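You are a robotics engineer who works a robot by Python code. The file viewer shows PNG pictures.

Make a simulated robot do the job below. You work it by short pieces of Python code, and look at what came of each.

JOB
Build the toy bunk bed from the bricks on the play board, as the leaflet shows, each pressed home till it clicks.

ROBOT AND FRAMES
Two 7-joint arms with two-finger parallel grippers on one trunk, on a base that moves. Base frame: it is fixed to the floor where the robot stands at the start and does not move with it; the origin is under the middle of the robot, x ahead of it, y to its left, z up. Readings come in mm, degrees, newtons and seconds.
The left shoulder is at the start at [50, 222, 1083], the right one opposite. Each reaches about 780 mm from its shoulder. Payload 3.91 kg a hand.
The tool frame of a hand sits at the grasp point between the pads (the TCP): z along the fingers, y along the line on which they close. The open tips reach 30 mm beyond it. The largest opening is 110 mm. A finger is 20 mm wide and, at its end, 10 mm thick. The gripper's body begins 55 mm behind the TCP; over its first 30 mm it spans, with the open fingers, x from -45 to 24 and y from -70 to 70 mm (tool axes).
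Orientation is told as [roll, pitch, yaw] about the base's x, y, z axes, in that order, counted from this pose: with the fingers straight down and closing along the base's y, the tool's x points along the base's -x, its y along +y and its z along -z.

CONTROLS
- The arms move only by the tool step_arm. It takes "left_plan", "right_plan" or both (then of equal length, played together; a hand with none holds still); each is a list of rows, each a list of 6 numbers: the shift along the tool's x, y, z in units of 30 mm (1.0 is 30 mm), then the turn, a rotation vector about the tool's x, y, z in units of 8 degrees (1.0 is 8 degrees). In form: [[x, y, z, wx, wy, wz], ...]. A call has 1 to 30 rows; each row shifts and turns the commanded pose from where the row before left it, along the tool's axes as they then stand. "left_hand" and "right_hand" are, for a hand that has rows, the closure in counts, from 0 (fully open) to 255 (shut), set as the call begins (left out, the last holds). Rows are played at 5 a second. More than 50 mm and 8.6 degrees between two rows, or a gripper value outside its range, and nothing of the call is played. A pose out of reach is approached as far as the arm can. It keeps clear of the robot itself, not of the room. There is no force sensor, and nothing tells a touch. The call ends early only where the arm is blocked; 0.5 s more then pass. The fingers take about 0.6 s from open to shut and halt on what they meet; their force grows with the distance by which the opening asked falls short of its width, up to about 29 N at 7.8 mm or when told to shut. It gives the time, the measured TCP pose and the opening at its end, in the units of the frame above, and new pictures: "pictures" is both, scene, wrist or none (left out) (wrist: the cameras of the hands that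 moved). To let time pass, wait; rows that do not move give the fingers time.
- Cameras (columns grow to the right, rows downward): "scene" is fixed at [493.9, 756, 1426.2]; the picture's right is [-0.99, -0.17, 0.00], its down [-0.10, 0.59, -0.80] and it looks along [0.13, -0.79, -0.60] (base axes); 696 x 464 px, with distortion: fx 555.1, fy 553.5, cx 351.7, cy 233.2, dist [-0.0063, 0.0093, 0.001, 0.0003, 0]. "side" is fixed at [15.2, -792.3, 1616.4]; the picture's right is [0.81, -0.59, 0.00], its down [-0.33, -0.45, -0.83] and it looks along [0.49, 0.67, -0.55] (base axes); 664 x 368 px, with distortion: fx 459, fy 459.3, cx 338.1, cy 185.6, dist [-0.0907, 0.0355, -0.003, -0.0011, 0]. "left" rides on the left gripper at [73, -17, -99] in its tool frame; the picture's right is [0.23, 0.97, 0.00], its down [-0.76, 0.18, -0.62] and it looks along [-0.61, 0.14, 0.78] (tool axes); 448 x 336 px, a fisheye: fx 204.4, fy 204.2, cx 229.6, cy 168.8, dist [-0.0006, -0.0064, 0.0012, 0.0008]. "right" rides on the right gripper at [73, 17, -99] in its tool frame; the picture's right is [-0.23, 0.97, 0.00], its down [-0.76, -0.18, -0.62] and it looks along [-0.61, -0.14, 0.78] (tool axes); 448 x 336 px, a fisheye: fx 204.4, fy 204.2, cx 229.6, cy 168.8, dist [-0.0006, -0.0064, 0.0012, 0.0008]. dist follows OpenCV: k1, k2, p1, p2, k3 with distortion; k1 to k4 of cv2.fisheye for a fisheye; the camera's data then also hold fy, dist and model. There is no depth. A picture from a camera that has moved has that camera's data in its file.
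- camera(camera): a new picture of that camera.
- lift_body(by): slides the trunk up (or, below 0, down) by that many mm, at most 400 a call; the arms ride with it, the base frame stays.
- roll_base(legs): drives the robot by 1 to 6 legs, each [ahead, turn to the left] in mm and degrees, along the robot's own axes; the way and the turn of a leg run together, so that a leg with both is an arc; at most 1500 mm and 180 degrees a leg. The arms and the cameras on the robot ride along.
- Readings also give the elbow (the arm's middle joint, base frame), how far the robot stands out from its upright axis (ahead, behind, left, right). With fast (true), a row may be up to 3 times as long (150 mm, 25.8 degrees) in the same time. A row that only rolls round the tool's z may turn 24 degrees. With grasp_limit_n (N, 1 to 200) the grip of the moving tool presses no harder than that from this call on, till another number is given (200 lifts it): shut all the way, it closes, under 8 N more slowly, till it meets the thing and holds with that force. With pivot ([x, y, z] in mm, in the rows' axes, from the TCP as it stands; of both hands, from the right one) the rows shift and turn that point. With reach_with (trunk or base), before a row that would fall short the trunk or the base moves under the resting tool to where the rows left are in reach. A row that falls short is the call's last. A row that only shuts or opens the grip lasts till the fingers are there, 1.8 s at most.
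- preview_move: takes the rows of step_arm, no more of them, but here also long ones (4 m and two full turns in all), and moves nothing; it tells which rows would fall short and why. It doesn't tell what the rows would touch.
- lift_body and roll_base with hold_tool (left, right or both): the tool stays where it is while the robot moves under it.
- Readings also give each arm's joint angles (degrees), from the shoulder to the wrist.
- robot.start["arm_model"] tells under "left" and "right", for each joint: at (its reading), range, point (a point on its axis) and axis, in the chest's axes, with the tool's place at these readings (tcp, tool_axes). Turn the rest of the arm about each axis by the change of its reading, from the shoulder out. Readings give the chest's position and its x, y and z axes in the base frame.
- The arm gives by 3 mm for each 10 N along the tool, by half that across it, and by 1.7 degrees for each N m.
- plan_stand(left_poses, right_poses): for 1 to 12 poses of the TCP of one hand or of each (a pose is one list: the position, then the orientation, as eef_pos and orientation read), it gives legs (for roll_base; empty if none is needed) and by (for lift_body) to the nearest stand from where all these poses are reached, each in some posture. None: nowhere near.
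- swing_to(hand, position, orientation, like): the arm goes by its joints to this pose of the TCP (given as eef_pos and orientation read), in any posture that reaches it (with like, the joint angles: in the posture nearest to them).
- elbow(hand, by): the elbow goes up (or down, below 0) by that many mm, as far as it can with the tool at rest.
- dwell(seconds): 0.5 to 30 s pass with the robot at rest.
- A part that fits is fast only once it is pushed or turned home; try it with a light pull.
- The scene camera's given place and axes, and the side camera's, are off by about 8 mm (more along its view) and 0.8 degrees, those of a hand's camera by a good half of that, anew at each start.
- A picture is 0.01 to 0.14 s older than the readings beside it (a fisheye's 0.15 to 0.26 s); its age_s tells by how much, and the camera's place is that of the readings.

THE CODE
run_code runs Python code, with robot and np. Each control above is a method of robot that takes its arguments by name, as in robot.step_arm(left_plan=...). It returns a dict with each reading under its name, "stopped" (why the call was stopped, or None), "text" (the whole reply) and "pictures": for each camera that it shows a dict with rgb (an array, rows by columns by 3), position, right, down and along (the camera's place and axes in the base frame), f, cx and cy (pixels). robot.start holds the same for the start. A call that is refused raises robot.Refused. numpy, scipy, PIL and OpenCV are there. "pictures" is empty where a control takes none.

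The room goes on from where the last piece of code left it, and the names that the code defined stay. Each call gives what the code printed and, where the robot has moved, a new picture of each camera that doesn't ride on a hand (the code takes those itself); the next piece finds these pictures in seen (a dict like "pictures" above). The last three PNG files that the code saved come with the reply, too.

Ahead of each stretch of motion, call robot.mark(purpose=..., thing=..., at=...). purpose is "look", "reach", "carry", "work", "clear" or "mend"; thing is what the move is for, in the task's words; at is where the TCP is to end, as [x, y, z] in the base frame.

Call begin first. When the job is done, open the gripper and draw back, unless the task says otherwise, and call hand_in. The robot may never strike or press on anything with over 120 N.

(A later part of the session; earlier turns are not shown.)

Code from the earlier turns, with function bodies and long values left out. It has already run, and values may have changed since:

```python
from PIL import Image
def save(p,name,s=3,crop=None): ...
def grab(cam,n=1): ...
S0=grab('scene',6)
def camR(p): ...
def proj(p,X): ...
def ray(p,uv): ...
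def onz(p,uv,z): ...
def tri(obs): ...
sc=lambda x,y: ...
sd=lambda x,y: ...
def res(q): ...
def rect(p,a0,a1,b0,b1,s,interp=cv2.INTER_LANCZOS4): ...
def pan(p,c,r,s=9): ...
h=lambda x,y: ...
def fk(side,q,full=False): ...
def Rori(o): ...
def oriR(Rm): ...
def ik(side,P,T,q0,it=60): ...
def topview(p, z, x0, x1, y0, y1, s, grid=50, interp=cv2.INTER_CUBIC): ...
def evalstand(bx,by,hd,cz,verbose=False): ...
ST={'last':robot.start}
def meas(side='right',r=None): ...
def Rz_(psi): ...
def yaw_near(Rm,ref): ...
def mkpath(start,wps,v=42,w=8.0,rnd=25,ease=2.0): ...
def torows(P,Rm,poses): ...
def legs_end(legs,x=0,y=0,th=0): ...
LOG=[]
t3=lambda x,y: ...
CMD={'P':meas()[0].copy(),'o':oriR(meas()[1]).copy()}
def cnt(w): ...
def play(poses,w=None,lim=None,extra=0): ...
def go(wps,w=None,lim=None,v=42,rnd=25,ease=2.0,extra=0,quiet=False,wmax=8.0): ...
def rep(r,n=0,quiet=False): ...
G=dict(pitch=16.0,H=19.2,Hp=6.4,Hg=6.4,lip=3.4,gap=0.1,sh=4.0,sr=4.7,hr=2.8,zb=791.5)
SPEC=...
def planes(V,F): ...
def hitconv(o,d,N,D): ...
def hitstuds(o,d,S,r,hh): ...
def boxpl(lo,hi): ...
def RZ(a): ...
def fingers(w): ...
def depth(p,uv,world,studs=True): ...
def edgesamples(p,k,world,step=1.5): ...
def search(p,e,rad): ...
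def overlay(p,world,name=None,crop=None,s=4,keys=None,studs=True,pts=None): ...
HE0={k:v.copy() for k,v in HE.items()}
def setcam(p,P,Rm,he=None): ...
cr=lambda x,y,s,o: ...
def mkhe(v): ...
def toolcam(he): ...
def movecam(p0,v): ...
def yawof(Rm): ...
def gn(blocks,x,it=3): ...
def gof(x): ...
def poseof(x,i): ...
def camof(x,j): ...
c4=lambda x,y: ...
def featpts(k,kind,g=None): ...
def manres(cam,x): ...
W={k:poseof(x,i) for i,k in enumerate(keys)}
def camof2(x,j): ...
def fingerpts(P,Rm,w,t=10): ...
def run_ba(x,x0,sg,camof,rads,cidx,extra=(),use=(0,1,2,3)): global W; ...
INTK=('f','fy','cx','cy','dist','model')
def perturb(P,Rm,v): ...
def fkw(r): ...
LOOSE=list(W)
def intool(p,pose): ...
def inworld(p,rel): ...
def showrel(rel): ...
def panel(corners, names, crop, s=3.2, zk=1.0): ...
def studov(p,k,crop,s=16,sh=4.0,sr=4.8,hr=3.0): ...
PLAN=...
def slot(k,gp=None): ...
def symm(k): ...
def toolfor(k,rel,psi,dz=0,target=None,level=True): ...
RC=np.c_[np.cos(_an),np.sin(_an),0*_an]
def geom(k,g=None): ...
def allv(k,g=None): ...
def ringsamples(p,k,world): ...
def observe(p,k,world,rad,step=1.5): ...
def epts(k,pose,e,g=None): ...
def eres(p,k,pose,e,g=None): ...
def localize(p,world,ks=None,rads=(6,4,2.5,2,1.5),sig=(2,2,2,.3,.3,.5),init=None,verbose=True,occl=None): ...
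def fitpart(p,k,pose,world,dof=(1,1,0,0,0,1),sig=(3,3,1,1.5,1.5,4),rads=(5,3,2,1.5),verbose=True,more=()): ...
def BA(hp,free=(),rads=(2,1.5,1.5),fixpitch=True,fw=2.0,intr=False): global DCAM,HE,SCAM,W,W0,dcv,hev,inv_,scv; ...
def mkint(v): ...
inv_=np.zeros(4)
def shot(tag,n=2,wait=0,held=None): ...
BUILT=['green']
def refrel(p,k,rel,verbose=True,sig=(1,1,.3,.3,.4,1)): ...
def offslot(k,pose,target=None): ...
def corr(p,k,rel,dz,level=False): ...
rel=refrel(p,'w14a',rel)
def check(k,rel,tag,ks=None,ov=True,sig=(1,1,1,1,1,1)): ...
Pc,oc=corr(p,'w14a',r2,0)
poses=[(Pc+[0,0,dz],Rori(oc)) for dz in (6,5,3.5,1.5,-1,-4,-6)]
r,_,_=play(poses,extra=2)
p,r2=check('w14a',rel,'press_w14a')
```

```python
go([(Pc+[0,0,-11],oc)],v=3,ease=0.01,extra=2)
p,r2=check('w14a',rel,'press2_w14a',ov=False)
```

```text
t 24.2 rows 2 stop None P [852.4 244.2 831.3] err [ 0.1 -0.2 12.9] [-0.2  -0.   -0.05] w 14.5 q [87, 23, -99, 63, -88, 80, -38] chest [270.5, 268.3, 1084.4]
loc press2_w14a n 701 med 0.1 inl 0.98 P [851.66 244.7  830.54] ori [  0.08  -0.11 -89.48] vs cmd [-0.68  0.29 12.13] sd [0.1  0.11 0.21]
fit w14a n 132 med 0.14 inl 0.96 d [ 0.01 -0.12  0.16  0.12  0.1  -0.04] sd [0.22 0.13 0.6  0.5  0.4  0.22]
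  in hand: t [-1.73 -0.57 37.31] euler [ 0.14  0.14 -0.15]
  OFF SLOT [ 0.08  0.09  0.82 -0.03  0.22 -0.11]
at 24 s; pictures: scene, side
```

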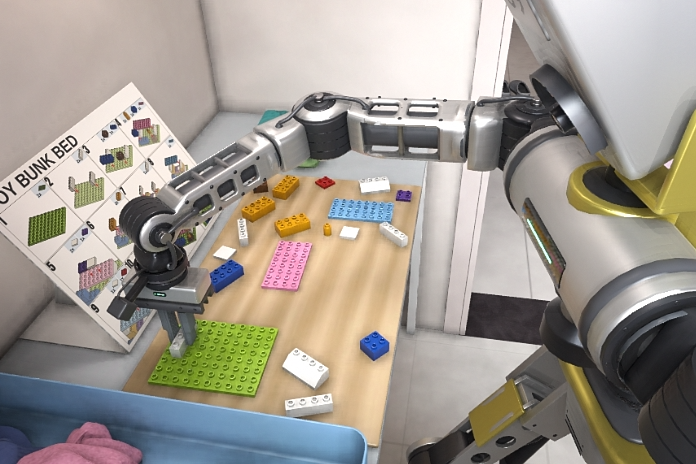

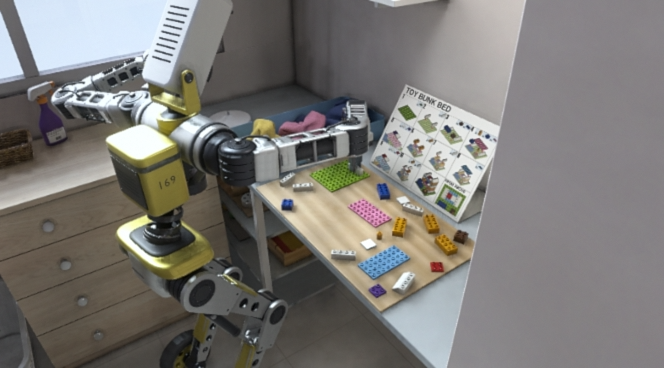

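```python
def slot(k,gp=None):
    c,r_,nb,npl,a=PLAN[k]; t,Rm=gp or W['green']
    return t+Rm@np.array([(4.5-c)*16,(r_-3.5)*16,6.4+nb*19.2+npl*6.4+(.28 if SPEC[k][2]=='H' else 0)]),Rm@RZ(a)
zs=830.55-.4
robot.mark(purpose='work',thing='first white 1x4 brick: light pull to check it',at=[852.3,244.4,round(zs+3,1)])
go([(np.r_[Pc[:2],zs-1],oc)],v=10,ease=.01,quiet=True)
go([(np.r_[Pc[:2],zs+3],oc)],w=0,lim=2,v=2,ease=.01,extra=2)
p,r2=check('w14a',rel,'pull_w14a',sig=(1,1,3,1,1,1))
q2=dict(p); localize(q2,{k:W[k] for k in LOOSE},['slopeA','w14b','blue22'],occl={'w14a':r2},init=p['tool'],rads=(3,2,1.5),sig=(2,2,2,.02,.02,.1))
```

```text
t 26.1 rows 3 stop None P [853.2 243.9 833.8] err [ 0.9 -0.5  0.6] [-0.1  -0.1   0.05] w 15.2 q [88, 24, -99, 64, -88, 80, -37] chest [271.3, 267.4, 1083.6]
loc pull_w14a n 692 med 0.11 inl 0.98 P [851.69 244.71 830.76] ori [ -0.11  -0.12 -89.57] vs cmd [-0.65  0.3  -2.39] sd [0.1  0.11 0.22]
fit w14a n 161 med 0.12 inl 0.96 d [ 0.06 -0.08 -0.05  0.47  0.08  0.1 ] sd [0.21 0.12 0.6  0.41 0.41 0.2 ]
  in hand: t [-1.79 -0.47 37.51] euler [ 0.5   0.12 -0.01]
  OFF SLOT [ 0.08  0.04  0.04  0.    0.38 -0.07]
loc pull_w14a n 187 med 0.17 inl 0.86 P [851.36 244.04 831.27] ori [ -0.11  -0.12 -89.54] vs cmd [-0.98 -0.38 -1.88] sd [0.62 0.34 0.4 ]
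at 26 s; pictures: scene, side, a.png
```

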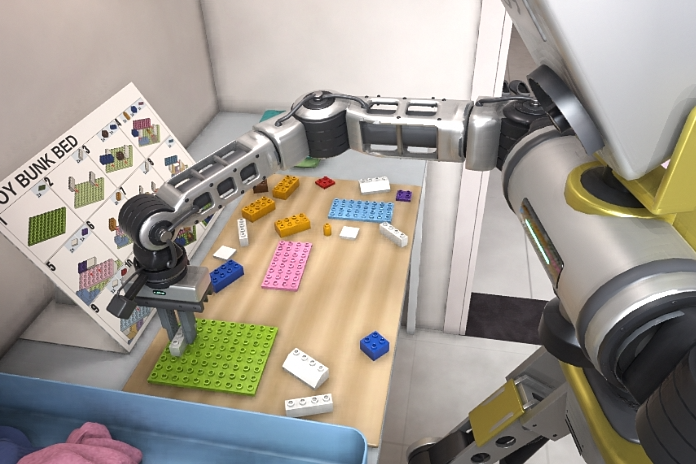

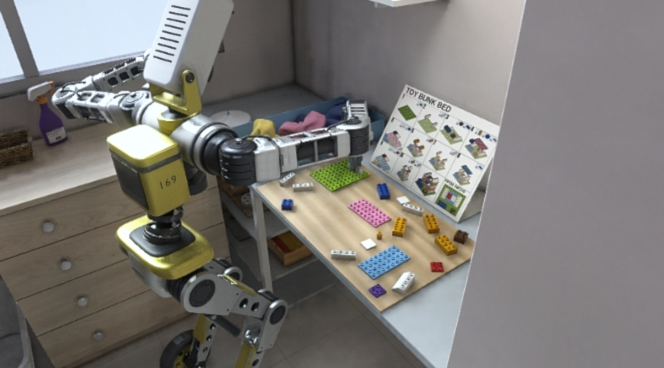

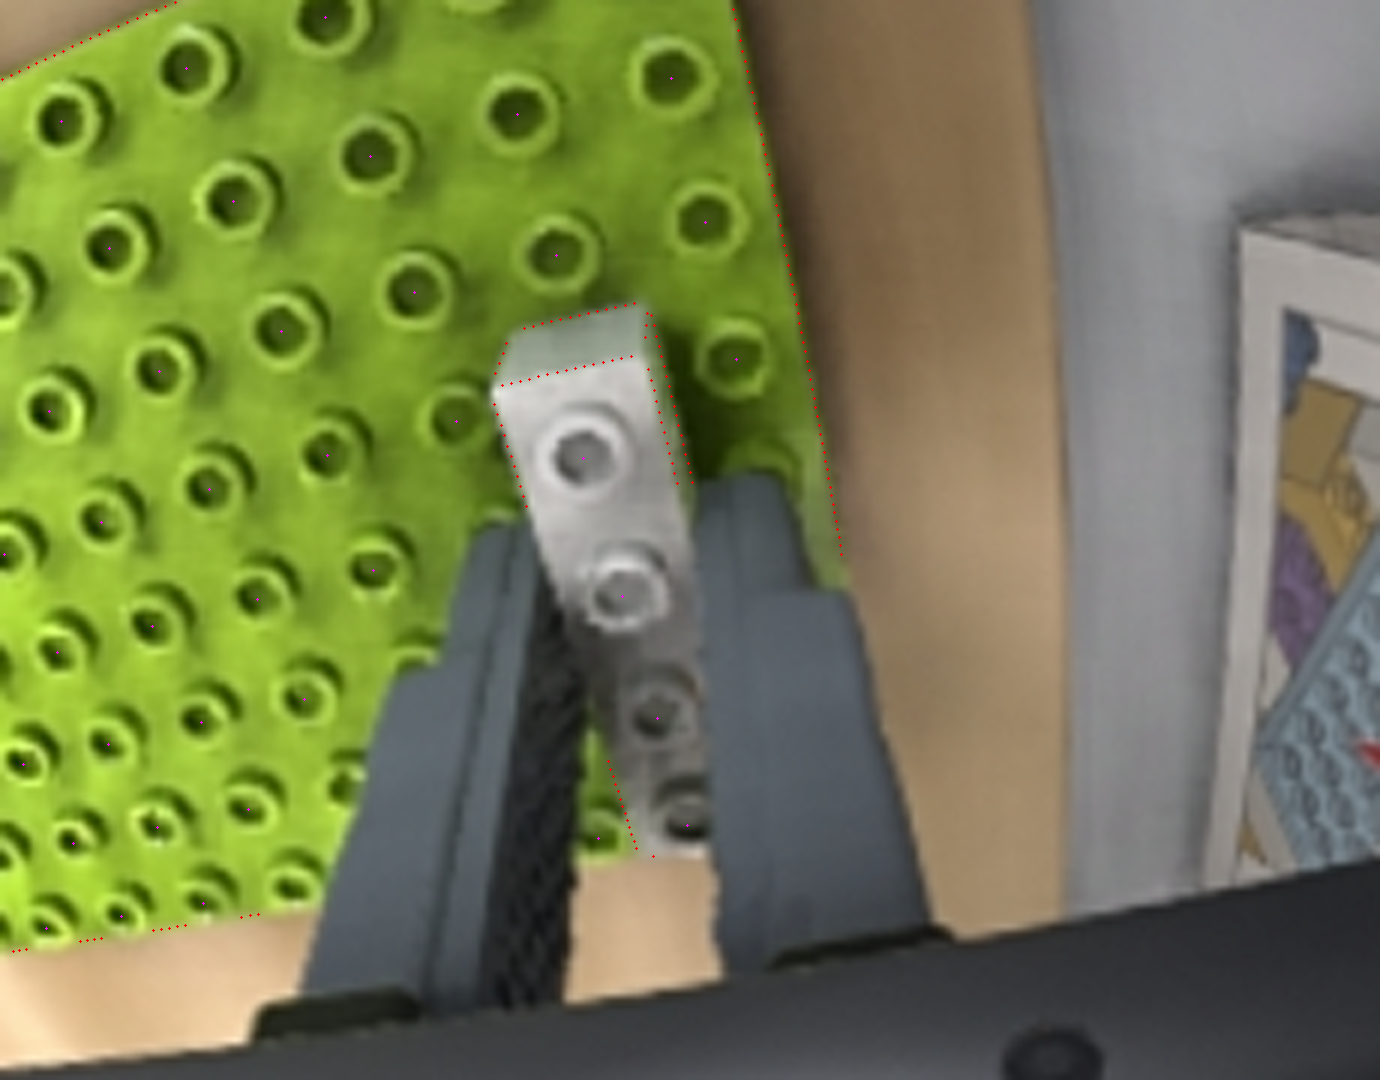

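```python
go([(np.r_[Pc[:2],zs-.3],oc)],v=2,ease=.01,extra=1)
tc=setcam(mkint(inv_),np.zeros(3),np.eye(3))
for u in [(262,650),(1130,535),(213,778),(1210,668)]:
    d=ray(tc,t3(*u)); print((tc['position']+d*(24-tc['position'][0])/d[0]).round(1))
def rimpts(y,z): return [(x_,y,z) for x_ in range(560,900,12)]
ims=[]
a=overlay(S0,{},None,(0,350,400,464),s=4,pts=rimpts(398,868))
b=overlay(LOG[0],{},None,(260,0,448,200),s=4,pts=rimpts(398,868)); c=overlay(LOG[1],{},None,(260,50,448,250),s=4,pts=rimpts(398,868))
Image.fromarray(a).save('a.png'); Image.fromarray(np.hstack([b,c])).save('b.png')
print(W['w14b'][0],yawof(W['w14b'][1]))
```

```text
t 26.8 rows 2 stop None P [851.  244.5 830.4] err [-1.3  0.1  0.5] [-0.1  -0.   -0.05] w 15.3 q [87, 24, -99, 64, -88, 80, -37] chest [271.2, 267.4, 1083.7]
[ 24.  -52.8 -53.8]
[ 24.   53.7 -56.4]
[ 24.  -50.4 -74.5]
[ 24.   53.3 -73.9]
[634.30904124 329.34141716 786.53209957] 19.265630242039578
at 27 s; pictures: scene, side, a.png, b.png
```

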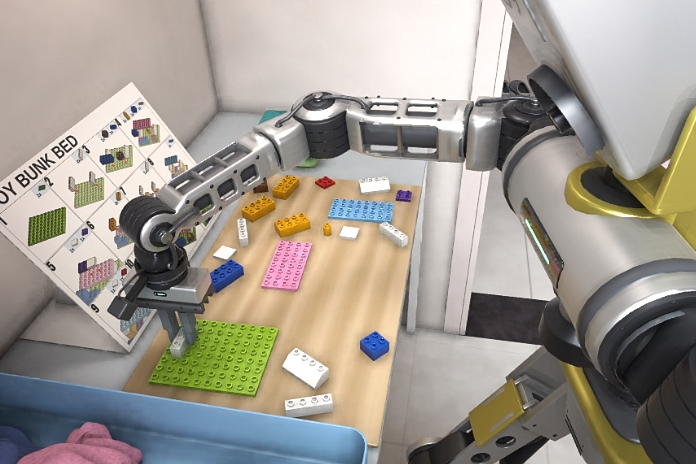

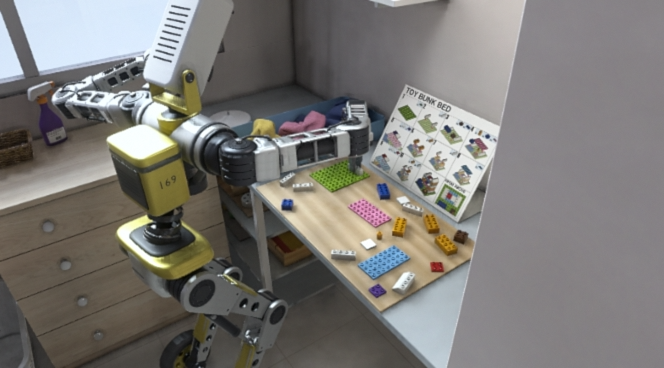

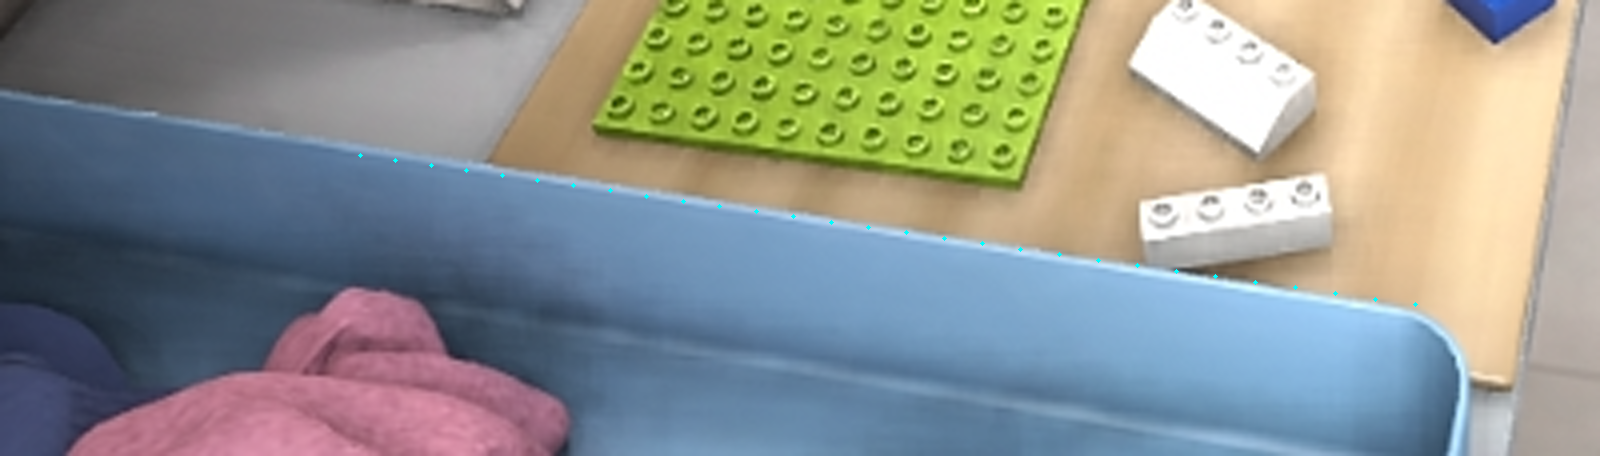

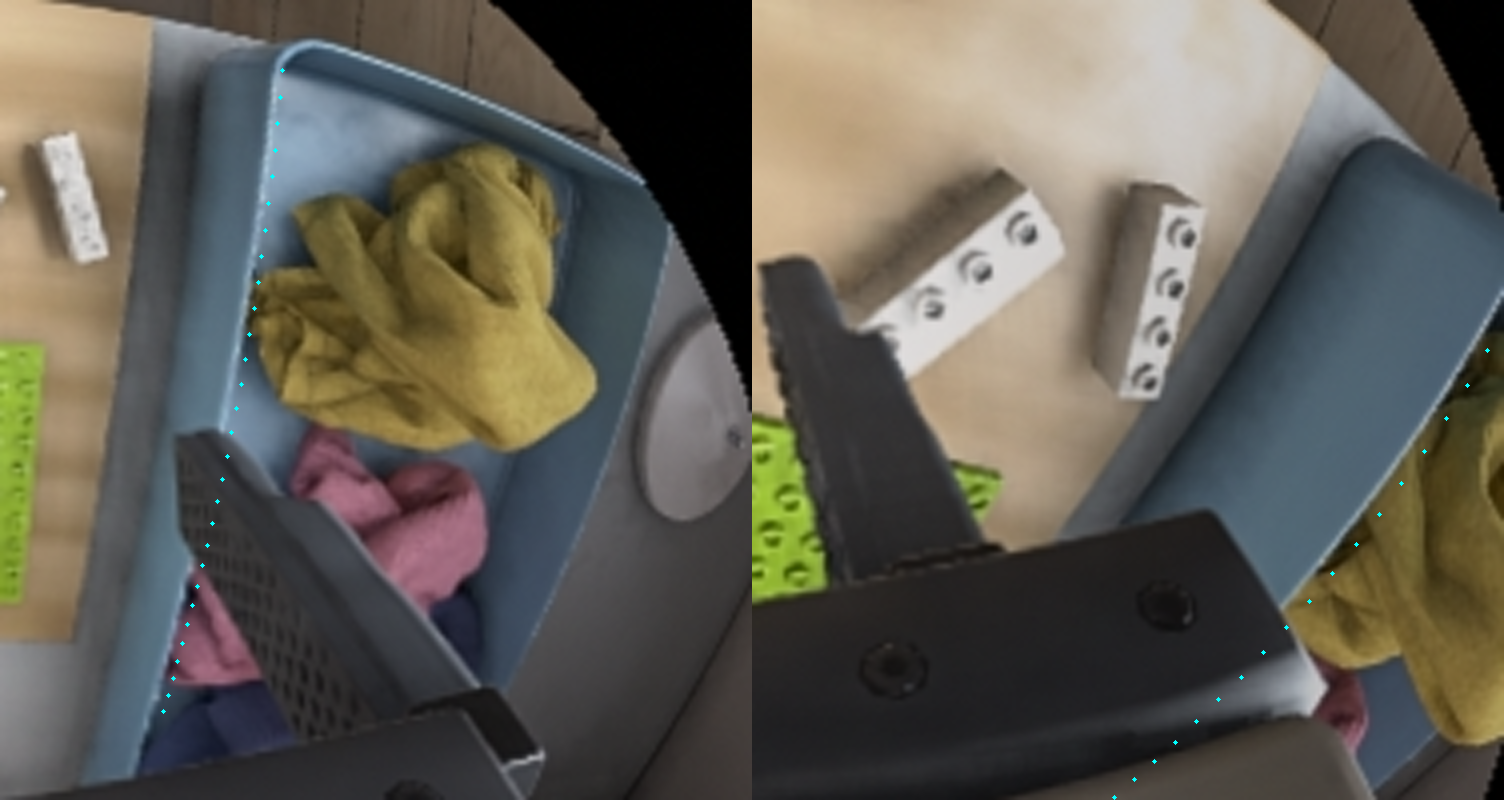

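```python
def clearance(P,Rm,w,skip=(),world=None):
    """smallest gap between the fingers and the parts (studs included)"""
    out=[]
    for k,(t,Rk) in (world or W).items():
        if k in skip or np.linalg.norm((t-P)[:2])>190: continue
        V,F,S=geom(k); lo,hi=V.min(0),V.max(0); gx=[np.linspace(lo[i],hi[i],max(2,int((hi[i]-lo[i])/2))) for i in range(3)]
        X=np.stack(np.meshgrid(*gx),-1).reshape(-1,3); N,D=planes(V,F); X=X[(X@N.T-D).max(1)<1e-6]
        if len(S): X=np.vstack([X,(S[:,None]+RC[None]*4.7+[0,0,G['sh']]).reshape(-1,3)])
        Xt=(X@Rk.T+t-P)@Rm; best=1e9
        for N,D in fingers(w)+[boxpl([-45,-55,-90],[24,55,-55])]:
            q=np.maximum(Xt-D[:3],-D[3:]-Xt); best=min(best,(np.linalg.norm(np.maximum(q,0),axis=1)+np.minimum(q.max(1),0)).min())
        out.append((round(float(best),1),k))
    return sorted(out)[:3]
def dims(k): nx,ny=SPEC[k][:2]; return nx*16,ny*16
def graspfor(k,psi,tip,along=False):
    """along: close over the part's length. returns TCP, yaw, width"""
    t,Rm=W[k]; a=yawof(Rm)+(90 if along else 0); s=90 if SPEC[k][0]==SPEC[k][1] else 180
    y=a+s*round((psi-a)/s) if SPEC[k][3]!='round' else psi
    return np.array([t[0],t[1],G['zb']+tip+30]),y,dims(k)[0 if along else 1]
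def travel(wps,w=None,lim=None,lead=0,extra=0,rnd=22,v=42):
    wps=[(np.array(p,float),np.array([0,0,o],float) if np.isscalar(o) else np.array(o,float)) for p,o in wps]
    poses=[(CMD['P'].copy(),Rori(CMD['o']))]*lead+mkpath((CMD['P'],CMD['o']),wps,v=v,rnd=rnd)
    assert len(poses)+extra<=30,len(poses)
    pv=robot.preview_move(right_plan=torows(CMD['P'],Rori(CMD['o']),poses))['text']
    if 'every row' not in pv: raise RuntimeError(pv)
    r,_,_=play(poses,w,lim,extra); CMD['P'],CMD['o']=wps[-1][0].copy(),wps[-1][1].copy(); rep(r,len(poses))
    if r['stopped']: raise RuntimeError('stopped')
    return r
NAME={'w14a':'first white 1x4 brick (step 2)','w14b':'second white 1x4 brick (step 2)','blue24':'blue 2x4 brick (step 3)','brown':'brown 2x2 brick (step 3)','lamp':'round orange brick (step 4)','blue22':'blue 2x2 brick (step 4)','pink':'pink plate (step 4)','purple':'purple 2x2 plate (step 5)','tileA':'white tile (step 5)','or1':'first orange 2x4 brick (step 6)','or2':'second orange 2x4 brick (step 6)','w14c':'third white 1x4 brick (step 7)','w14d':'fourth white 1x4 brick (step 7)','lblue':'light blue plate (step 8)','red':'red 2x2 plate (step 9)','tileB':'white tile (step 9)','or3':'third orange 2x4 brick (step 10)','slopeA':'white slope on the plate (step 10)','slopeB':'white slope on the orange brick (step 10)'}
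def mark(purpose,k,at,txt=''): robot.mark(purpose=purpose,thing=NAME[k]+txt,at=[round(float(a),1) for a in at])
OFFG=np.array([-.8,-.6,.4])
def reach(k,psi,tip,along=False,margin=14,zt=880,release=None,up=None,via=()):
    Pg,y,wd=graspfor(k,psi,tip,along); print('grasp',Pg.round(1),round(y,1),clearance(Pg,Rz_(y),wd+margin,skip=(k,)))
    Pg=Pg-OFFG; c=CMD['P'].copy(); y0=CMD['o'][2]; lead=1; wps=[]
    zu=max(up or zt,c[2]+22)
    if release is not None:
        robot.mark(purpose='clear',thing='let go of the part just set',at=[round(float(a),1) for a in np.r_[c[:2],c[2]+22]])
        travel([(c+[0,0,22],CMD['o'])],w=release,lim=200,lead=1); lead=0
    mark('reach',k,Pg)
    if zu>CMD['P'][2]+3: wps.append((np.r_[c[:2],zu],y0))
    wps+=list(via)+[(np.r_[Pg[:2],zt],y),(Pg,y)]
    travel(wps,w=wd+margin,lim=200,lead=lead)
    return Pg,y
def grip(k,ks=None,ov=True):
    global rel
    go([(CMD['P'],CMD['o'])],w=0,lim=200,extra=2)
    LOOSE.remove(k) if k in LOOSE else None
    p=shot('grip_'+k); ks=ks or [q for q in LOOSE if q!='green']
    localize(p,W,ks); P,Rm=p['tool']
    t,Rk=W[k]; ax=Rm[:,1]*[1,1,0]; t=t-ax*(ax@(t-P)+.45); t[2]=G['zb']
    W[k]=fitpart(p,k,(t,Rk),W,rads=(4,3,2,1.5)); rel=intool(p,W[k]); showrel(rel); p['held']={k:rel}
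    if ov: overlay(p,W,'g.png',(60,20,400,230),s=4)
    return p
BUILT.append('w14a'); W['w14a']=slot('w14a')
reach('w14b',-160,7.5,zt=875)
p=grip('w14b',ks=['slopeA','blue22','green','w14b'])
```

```text
grasp [634.3 329.3 824. ] -160.7 [(6.2, 'slopeA'), (62.4, 'green'), (92.2, 'blue22')]
t 30.3 rows 14 stop None P [636.2 329.2 823.9] err [ 1.1 -0.7  0.3] [-0.12 -0.25 -0.37] w 30.4 q [90, 19, -104, 107, -94, 77, 82] chest [271.0, 267.5, 1082.3]
t 31.3 rows 1 stop None P [636.2 329.2 823.9] err [ 1.1 -0.7  0.3] [-0.12 -0.25 -0.27] w 14.7 q [90, 19, -104, 107, -94, 77, 82] chest [271.0, 267.5, 1082.3]
loc grip_w14b n 515 med 0.17 inl 0.85 P [635.77 329.25 823.1 ] ori [   0.15   -0.4  -161.24] vs cmd [ 0.66 -0.69 -0.53] sd [0.13 0.1  0.22]
fit w14b n 135 med 0.12 inl 0.96 d [-0.1   0.05  0.   -0.    0.   -0.29] sd [0.08 0.08 0.   0.   0.   0.21]
  in hand: t [-1.2  -0.6  36.57] euler [   0.15   -0.4  -179.79]
at 31 s; pictures: scene, side, g.png
```

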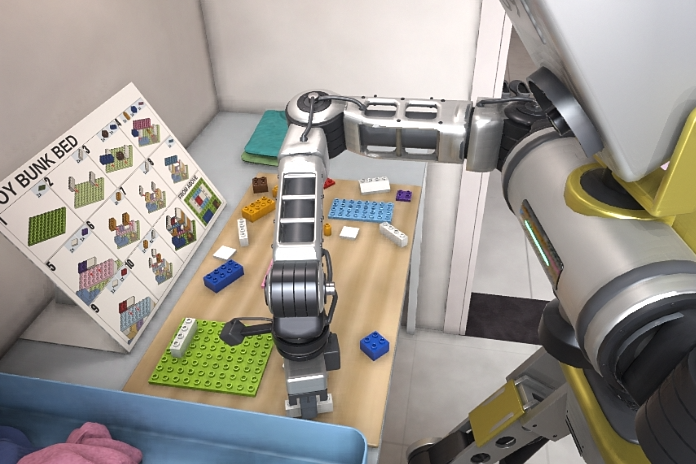

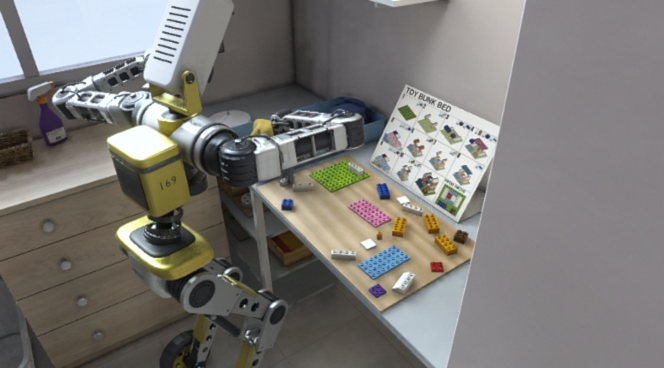

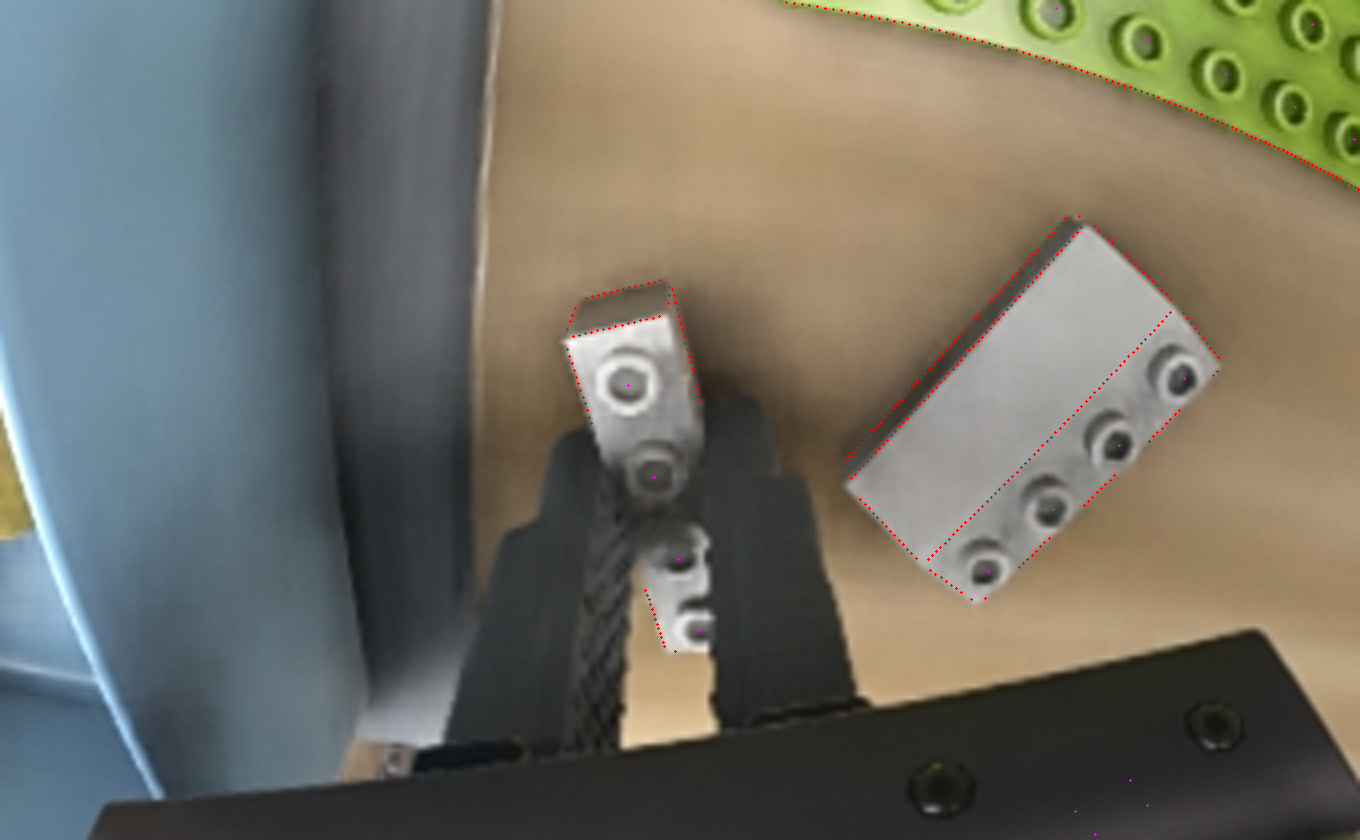

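```python
SYM={}
def rebuild():
    for k in BUILT[1:]: W[k]=slot(k)
def joint(p,bodies,occl=None,rads=(5,3,2,1.5),sig=(1.5,1.5,1.5,.15,.15,.3),verbose=True):
    """camera pose + planar pose of bodies {name:(keys,sigma)}; updates W"""
    P0,R0_=p['Pm'],p['R']; names=list(bodies); v=np.zeros(6+3*len(names)); base={k:p[k] for k in INTK}
    sg=np.r_[sig,np.concatenate([[bodies[n][1]]*2+[bodies[n][1]*1.2] for n in names])]; Wz=dict(W)
    def bp(v,i,k):
        d=v[6+3*i:9+3*i]; c=Wz[bodies[names[i]][0][0]][0]; Rz=RZ(d[2]); return c+[d[0],d[1],0]+Rz@(Wz[k][0]-c),Rz@Wz[k][1]
    for rad in rads:
        setcam(p,*perturb(P0,R0_,v[:6])); wd=dict(Wz)
        for i,n in enumerate(names):
            for k in bodies[n][0]: wd[k]=bp(v,i,k)
        for k,rl in (occl or {}).items(): wd[k]=inworld(p,rl)
        bl=[(lambda v:v/sg,list(range(len(v))),None)]; ws=[]
        for i,n in enumerate(names):
            for k in bodies[n][0]:
                e=observe(p,k,wd,rad)
                if e is None: continue
                ws.append(e['w']); bl.append(((lambda v,i=i,k=k,e=e:eres(setcam(base,*perturb(P0,R0_,v[:6])),k,bp(v,i,k),e)/.8),list(range(6))+[6+3*i,7+3*i,8+3*i],max(rad/3,.5)))
        v,A=gn(bl,v,3)
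    P,Rm=perturb(P0,R0_,v[:6]); setcam(p,P,Rm); r=np.concatenate([f(v) for f,_,_ in bl[1:]])[np.concatenate(ws)>.3]*.8
    for i,n in enumerate(names):
        for k in bodies[n][0]: W[k]=bp(v,i,k)
    if verbose: print('joint',p['tag'],'n',len(r),'med',np.median(np.abs(r)).round(2),'inl',(np.abs(r)<.5).mean().round(2),'P',P.round(2),'ori',oriR(Rm).round(2),'vs cmd',(P-p['cmd'][0]).round(2),'sdz',np.sqrt(np.linalg.inv(A)[2,2]).round(2),{n:v[6+3*i:9+3*i].round(1).tolist() for i,n in enumerate(names) if np.abs(v[6+3*i:9+3*i]).max()>.35})
def allbodies(p,sb=.7,sl=.35):
    near=lambda k:np.linalg.norm(W[k][0]-p['position'])<330
    b={k:([k],sl) for k in LOOSE if k!='green' and near(k)}; b['build']=(list(BUILT),sb); return b
def gripfit(p,k,ov=True):
    global rel
    P,Rm=p['Pm'],p['R']; t,Rk=W[k]; ax=Rm[:,1]*[1,1,0]; t=t-ax*(ax@(t-P)+.45); t[2]=G['zb']; W[k]=(t,RZ(yawof(Rk)))
    b=allbodies(p); b[k]=([k],2.0); joint(p,b); rel=intool(p,W[k]); showrel(rel); p['held']={k:rel}
    if ov: overlay(p,W,'g.png',(60,20,400,230),s=4)
def grip(k,ov=True):
    go([(CMD['P'],CMD['o'])],w=0,lim=200,extra=2)
    LOOSE.remove(k) if k in LOOSE else None
    p=shot('grip_'+k); gripfit(p,k,ov); return p
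def look(k,tag,ov=True,sig=(1,1,.3,.3,.4,1),sb=1.0,upd=True):
    global rel
    p=shot(tag+'_'+k,held={k:rel}); W.pop(k,None)
    joint(p,allbodies(p,sb),occl={k:rel})
    r2=refrel(p,k,rel,sig=sig); showrel(r2); W[k]=inworld(p,r2); off=offslot(k,W[k]); print('  OFF SLOT',off)
    if upd: rel=r2
    if ov: overlay(p,W,'a.png',(90,20,370,225),s=5)
    return p,off
OFFB=np.array([-.7,0.,.4])
def carry(k,psi,zt,dz=6.8,up=None,via=()):
    Pt,o=toolfor(k,rel,psi,dz=dz,level=False); Pt=Pt-OFFB; c=CMD['P'].copy()
    Rt=Rori(o); print('place',Pt.round(1),o.round(1),'finger room when home',clearance(Pt+OFFB-[0,0,dz],Rt,ST['last']['right_width']+1,skip=(k,)))
    mark('carry',k,Pt-[0,0,dz])
    travel([(np.r_[c[:2],up or zt],CMD['o'][2])]+list(via)+[(np.r_[Pt[:2],zt],o),(Pt,o)],extra=3)
    return look(k,'hover')
gripfit(LOG[-1],'w14b',ov=False)
p,off=carry('w14b',-90,868)
```

```text
joint grip_w14b n 513 med 0.11 inl 0.93 P [635.62 329.09 823.4 ] ori [   0.2     0.17 -160.97] vs cmd [ 0.51 -0.86 -0.23] sdz 0.27 {'build': [0.7, -0.2, 0.3], 'w14b': [-0.2, 0.0, 0.4]}
  in hand: t [-1.51 -0.66 36.87] euler [   0.2     0.17 -179.68]
place [741.2 242.8 836.5] [  0.    0.  -89.5] finger room when home [(3.4, 'green'), (36.0, 'slopeA'), (77.6, 'w14a')]
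t 34.6 rows 13 stop None P [741.5 243.3 837.9] err [0.3 0.5 1.4] [ 0.1   0.1  -0.06] w 14.7 q [90, 34, -102, 98, -91, 78, -14] chest [272.5, 269.3, 1085.5]
picture still changing 0.0016541772959183674
joint hover_w14b n 1111 med 0.14 inl 0.98 P [741.03 243.15 836.96] ori [ -0.03   0.06 -89.57] vs cmd [-0.19  0.32  0.48] sdz 0.1 {'build': [-0.4, 0.2, 0.0]}
fit w14b n 135 med 0.13 inl 0.96 d [ 0.16 -0.12  0.03 -0.1  -0.02  0.12] sd [0.13 0.1  0.28 0.26 0.3  0.21]
  in hand: t [-1.34 -0.52 36.84] euler [   0.1     0.15 -179.56]
  OFF SLOT [ 0.97  0.31  6.91 -0.09  0.13  0.08]
at 35 s; pictures: scene, side, a.png
```

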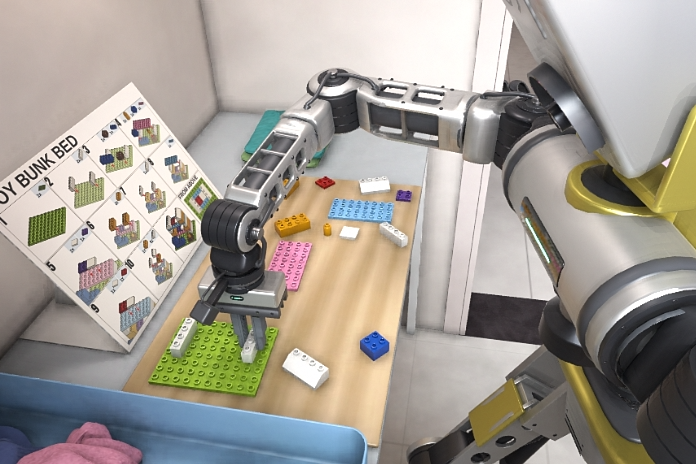

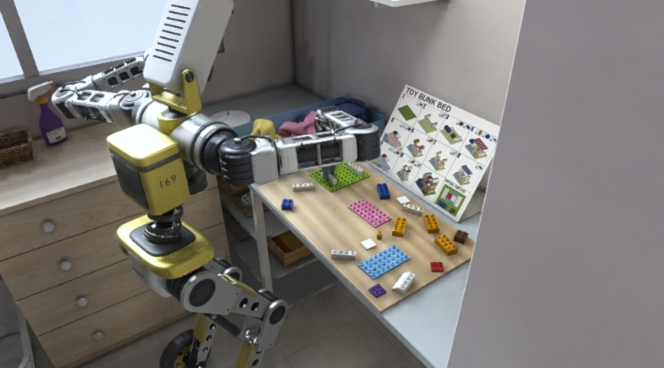

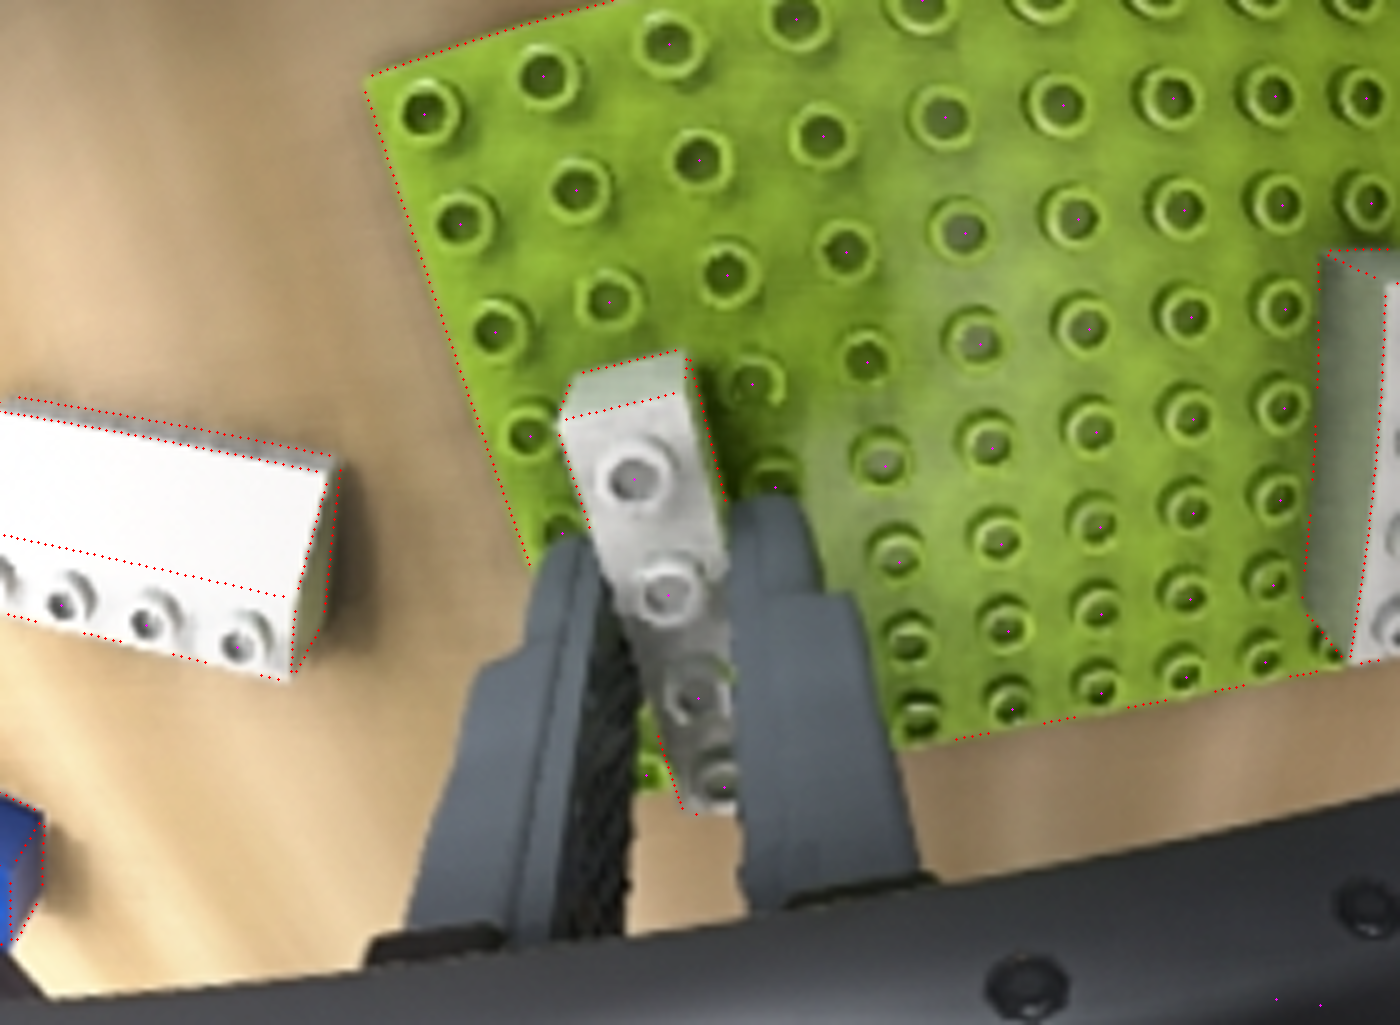

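```python
p,off=look('w14b','hover2',ov=False)
def closein(k,p,dz=5.4):
    Pc,oc=corr(p,k,rel,dz); go([(Pc,oc)],extra=2)
    return look(k,'near',ov=False)
p,off=closein('w14b',p)
```

```text
joint hover2_w14b n 1110 med 0.14 inl 0.97 P [740.97 243.15 836.95] ori [ -0.02   0.05 -89.56] vs cmd [-0.25  0.32  0.47] sdz 0.1 {}
fit w14b n 161 med 0.13 inl 0.97 d [ 0.   -0.    0.02 -0.09  0.    0.02] sd [0.13 0.09 0.27 0.25 0.3  0.2 ]
  in hand: t [-1.34 -0.5  36.82] euler [   0.01    0.15 -179.54]
  OFF SLOT [ 0.99  0.31  6.92 -0.1   0.03  0.1 ]
t 35.3 rows 1 stop None P [739.6 243.3 835.7] err [-0.6  0.8  0.7] [0.1  0.1  0.04] w 14.7 q [90, 34, -102, 98, -91, 78, -14] chest [272.5, 269.3, 1085.5]
joint near_w14b n 1113 med 0.14 inl 0.98 P [739.76 243.04 836.18] ori [ -0.02   0.03 -89.58] vs cmd [-0.49  0.53  1.22] sdz 0.1 {}
fit w14b n 159 med 0.11 inl 0.97 d [ 0.01  0.05  0.02 -0.03  0.02 -0.1 ] sd [0.13 0.09 0.27 0.25 0.3  0.2 ]
  in hand: t [-1.33 -0.55 36.8 ] euler [  -0.02    0.17 -179.64]
  OFF SLOT [-0.2   0.23  6.17 -0.14 -0.   -0.03]
at 35 s; pictures: scene, side
```

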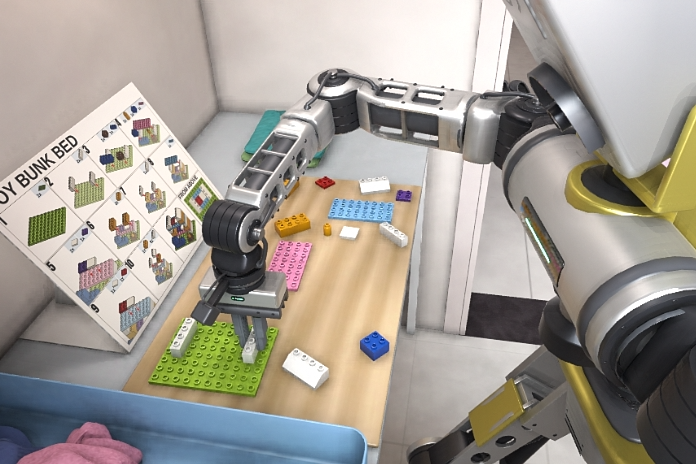

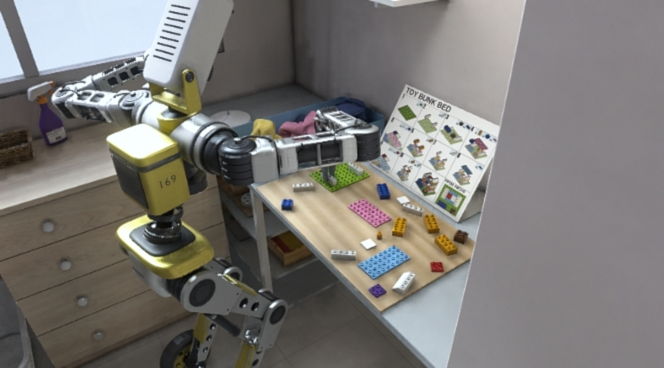

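```python
def press(k,p,delta=10,gain=1.0,ov=False):
    global PH
    Pc,oc=corr(p,k,rel,0); d=Pc-p['cmd'][0]; Pc[:2]=p['cmd'][0][:2]+gain*d[:2]; PH=Pc.copy()
    mark('work',k,Pc,': press home'); z0=CMD['P'][2]-Pc[2]
    dzs=[z for z in (5,3.6,1.8,-1,-4.5,-8,-12,-16,-20,-24) if z<z0-.3 and z>-delta+1]+[-delta]
    r,_,_=play([(Pc+[0,0,dz],Rori(oc)) for dz in dzs],extra=2); CMD['P']=Pc+[0,0,-delta]; CMD['o']=oc; rep(r,len(dzs))
    return look(k,'press',ov=ov,sig=(1,1,1,.7,.7,1),upd=False)
p,off=press('w14b',p)
```

```text
t 37.2 rows 7 stop None P [739.6 241.3 829. ] err [-0.8 -1.  10.2] [ 0.1  -0.2   0.01] w 14.7 q [89, 34, -102, 97, -92, 78, -14] chest [270.1, 269.7, 1085.8]
joint press_w14b n 1137 med 0.15 inl 0.96 P [740.42 242.44 829.74] ori [  0.27  -0.02 -89.59] vs cmd [-0.03  0.15 10.95] sdz 0.09 {'build': [0.8, -0.4, 0.0]}
fit w14b n 127 med 0.11 inl 0.97 d [-0.03  0.05  0.09  0.01  0.06 -0.11] sd [0.21 0.14 0.57 0.48 0.36 0.21]
  in hand: t [-1.37 -0.6  36.7 ] euler [  -0.01    0.23 -179.75]
  OFF SLOT [-0.18 -0.01 -0.18 -0.25 -0.28 -0.19]
at 37 s; pictures: scene, side
```

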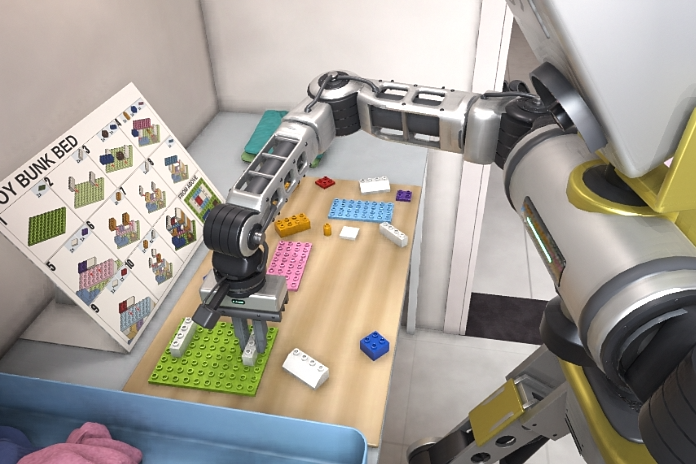

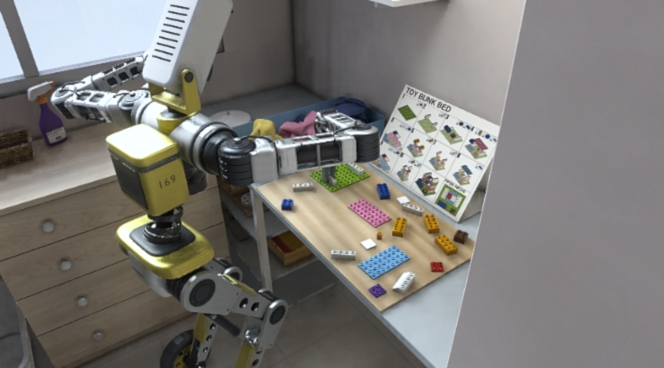

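```python
def pull(k,p,hgt=2.3,back=True):
    zs=p['tool'][0][2]-.3; o=CMD['o'].copy(); xy=CMD['P'][:2].copy(); z0=CMD['P'][2]
    mark('work',k,np.r_[xy,zs+hgt],': light pull to check it')
    zz=list(np.linspace(z0,zs-1,max(2,int((zs-z0)/5)+1))[1:])+[zs+.8,zs+hgt]
    r,_,_=play([(np.r_[xy,z],Rori(o)) for z in zz],extra=2); CMD['P']=np.r_[xy,zs+hgt]; rep(r,len(zz))
    q=shot('pull_'+k,held={k:rel}); wd={a:W[a] for a in BUILT}
    P,Rm=localize(q,wd,occl={k:rel},init=p['tool'],sig=(2,2,3,1.5,1.5,1.5),rads=(4,2.5,2,1.5))
    r2=refrel(q,k,rel,sig=(1,1,2,1,1,1)); off=offslot(k,inworld(q,r2))
    print('  hand rose by (reading)',round(q['Pm'][2]-p['Pm'][2],1),'; part against the build',off,'slip',(r2[0]-rel[0]).round(2))
    ok=abs(off[2])<.8
    if back and ok:
        go([(np.r_[xy,zs-.4],o)],v=3,ease=.01,quiet=True); done(k)
    return ok
def done(k):
    if k not in BUILT: BUILT.append(k)
    rebuild()
print(pull('w14b',p))
for k,ps in (('blue24',-118),('brown',-158),('brown',-68)):
    Pg,y,wd=graspfor(k,ps,7.5); print(k,Pg.round(1),y,clearance(Pg,Rz_(y),wd+14,skip=(k,)))
```

```text
t 38.5 rows 4 stop None P [740.8 242.3 832.1] err [0.4 0.  0.4] [ 0.2   0.2  -0.09] w 14.7 q [90, 34, -102, 98, -92, 78, -14] chest [272.3, 268.8, 1087.4]
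loc pull_w14b n 858 med 0.15 inl 0.98 P [740.64 242.49 829.95] ori [ -0.04  -0.07 -89.57] vs cmd [ 0.19  0.21 -1.79] sd [0.11 0.1  0.16]
fit w14b n 131 med 0.12 inl 0.95 d [ 0.01  0.05  0.24  0.16  0.05 -0.14] sd [0.23 0.15 0.64 0.55 0.39 0.21]
  hand rose by (reading) 2.2 ; part against the build [-0.19  0.06  0.18 -0.29  0.19 -0.19] slip [ 0.   -0.08 -0.24]
True
blue24 [844.3  90.9 824. ] -119.69674555317351 [(25.1, 'tileA'), (37.1, 'pink'), (72.1, 'w14c')]
brown [ 871.2 -208.   824. ] -158.5130324657267 [(14.5, 'or3'), (23.2, 'or2'), (96.9, 'w14c')]
brown [ 871.2 -208.   824. ] -68.5130324657267 [(8.7, 'or3'), (53.6, 'or2'), (81.6, 'red')]
at 39 s; pictures: scene, side
```

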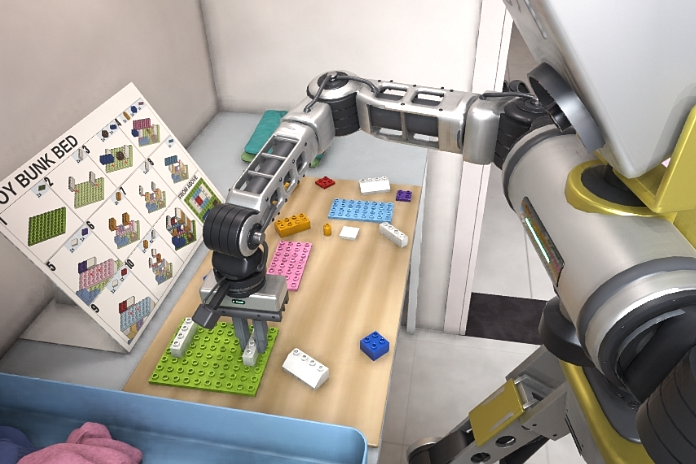

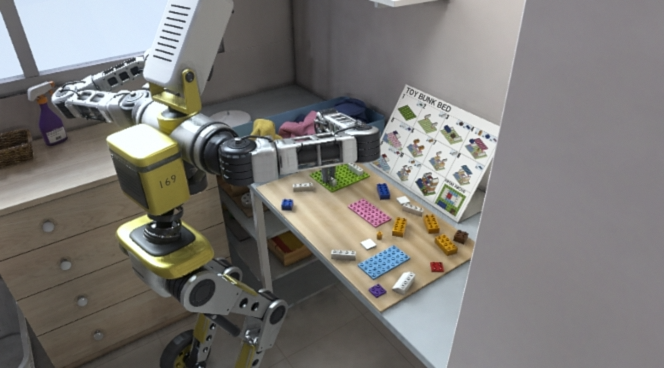

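```python
reach('blue24',-118,7.5,zt=868)
p=grip('blue24')
assert abs(rel[0][1]+.5)<1 and 35<rel[0][2]<40
p,off=carry('blue24',-180,868)
```

```text
grasp [844.3  90.9 824. ] -119.7 [(25.1, 'tileA'), (37.1, 'pink'), (72.1, 'w14c')]
t 41.4 rows 9 stop None P [844.7  92.  823.1] err [-0.4  0.5 -0.5] [ 0.14  0.04 -0.1 ] w 46.6 q [88, 48, -101, 78, -89, 78, -16] chest [272.1, 266.8, 1086.7]
t 42.4 rows 1 stop None P [844.8  92.1 823.4] err [-0.3  0.6 -0.2] [ 0.09 -0.05 -0.1 ] w 30.6 q [88, 48, -101, 78, -89, 78, -16] chest [272.1, 266.9, 1086.7]
joint grip_blue24 n 717 med 0.12 inl 0.96 P [843.86  91.92 823.96] ori [   0.08    0.03 -119.94] vs cmd [-1.23  0.44  0.33] sdz 0.22 {'slopeA': [0.1, 0.4, 0.2], 'pink': [-0.0, -0.6, 0.1], 'build': [-0.5, 0.3, -0.4], 'blue24': [-0.2, -0.8, 0.1]}
  in hand: t [-1.51 -0.5  37.43] euler [   0.08    0.03 -179.62]
place [829.3 305.9 837. ] [   0.    0. -180.] finger room when home [(3.9, 'green'), (7.4, 'w14a'), (71.5, 'w14b')]
t 45.3 rows 11 stop None P [828.1 306.9 838.3] err [-1.2  1.   1.3] [-0.1  -0.1  -0.03] w 30.6 q [90, 15, -103, 63, -84, 79, 60] chest [271.4, 268.4, 1083.0]
joint hover_blue24 n 652 med 0.21 inl 0.73 P [828.39 305.98 838.29] ori [   0.07    0.27 -179.88] vs cmd [-0.86  0.07  1.25] sdz 0.26 {'build': [-0.4, -0.4, 0.4]}
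fit blue24 n 241 med 0.13 inl 0.94 d [-0.03  0.    0.01 -0.01 -0.15 -0.15] sd [0.12 0.08 0.22 0.26 0.23 0.18]
  in hand: t [-1.52 -0.51 37.42] euler [   0.07   -0.12 -179.77]
  OFF SLOT [ 0.69  0.23  7.65 -0.   -0.39 -0.43]
at 45 s; pictures: scene, side, g.png, a.png
```

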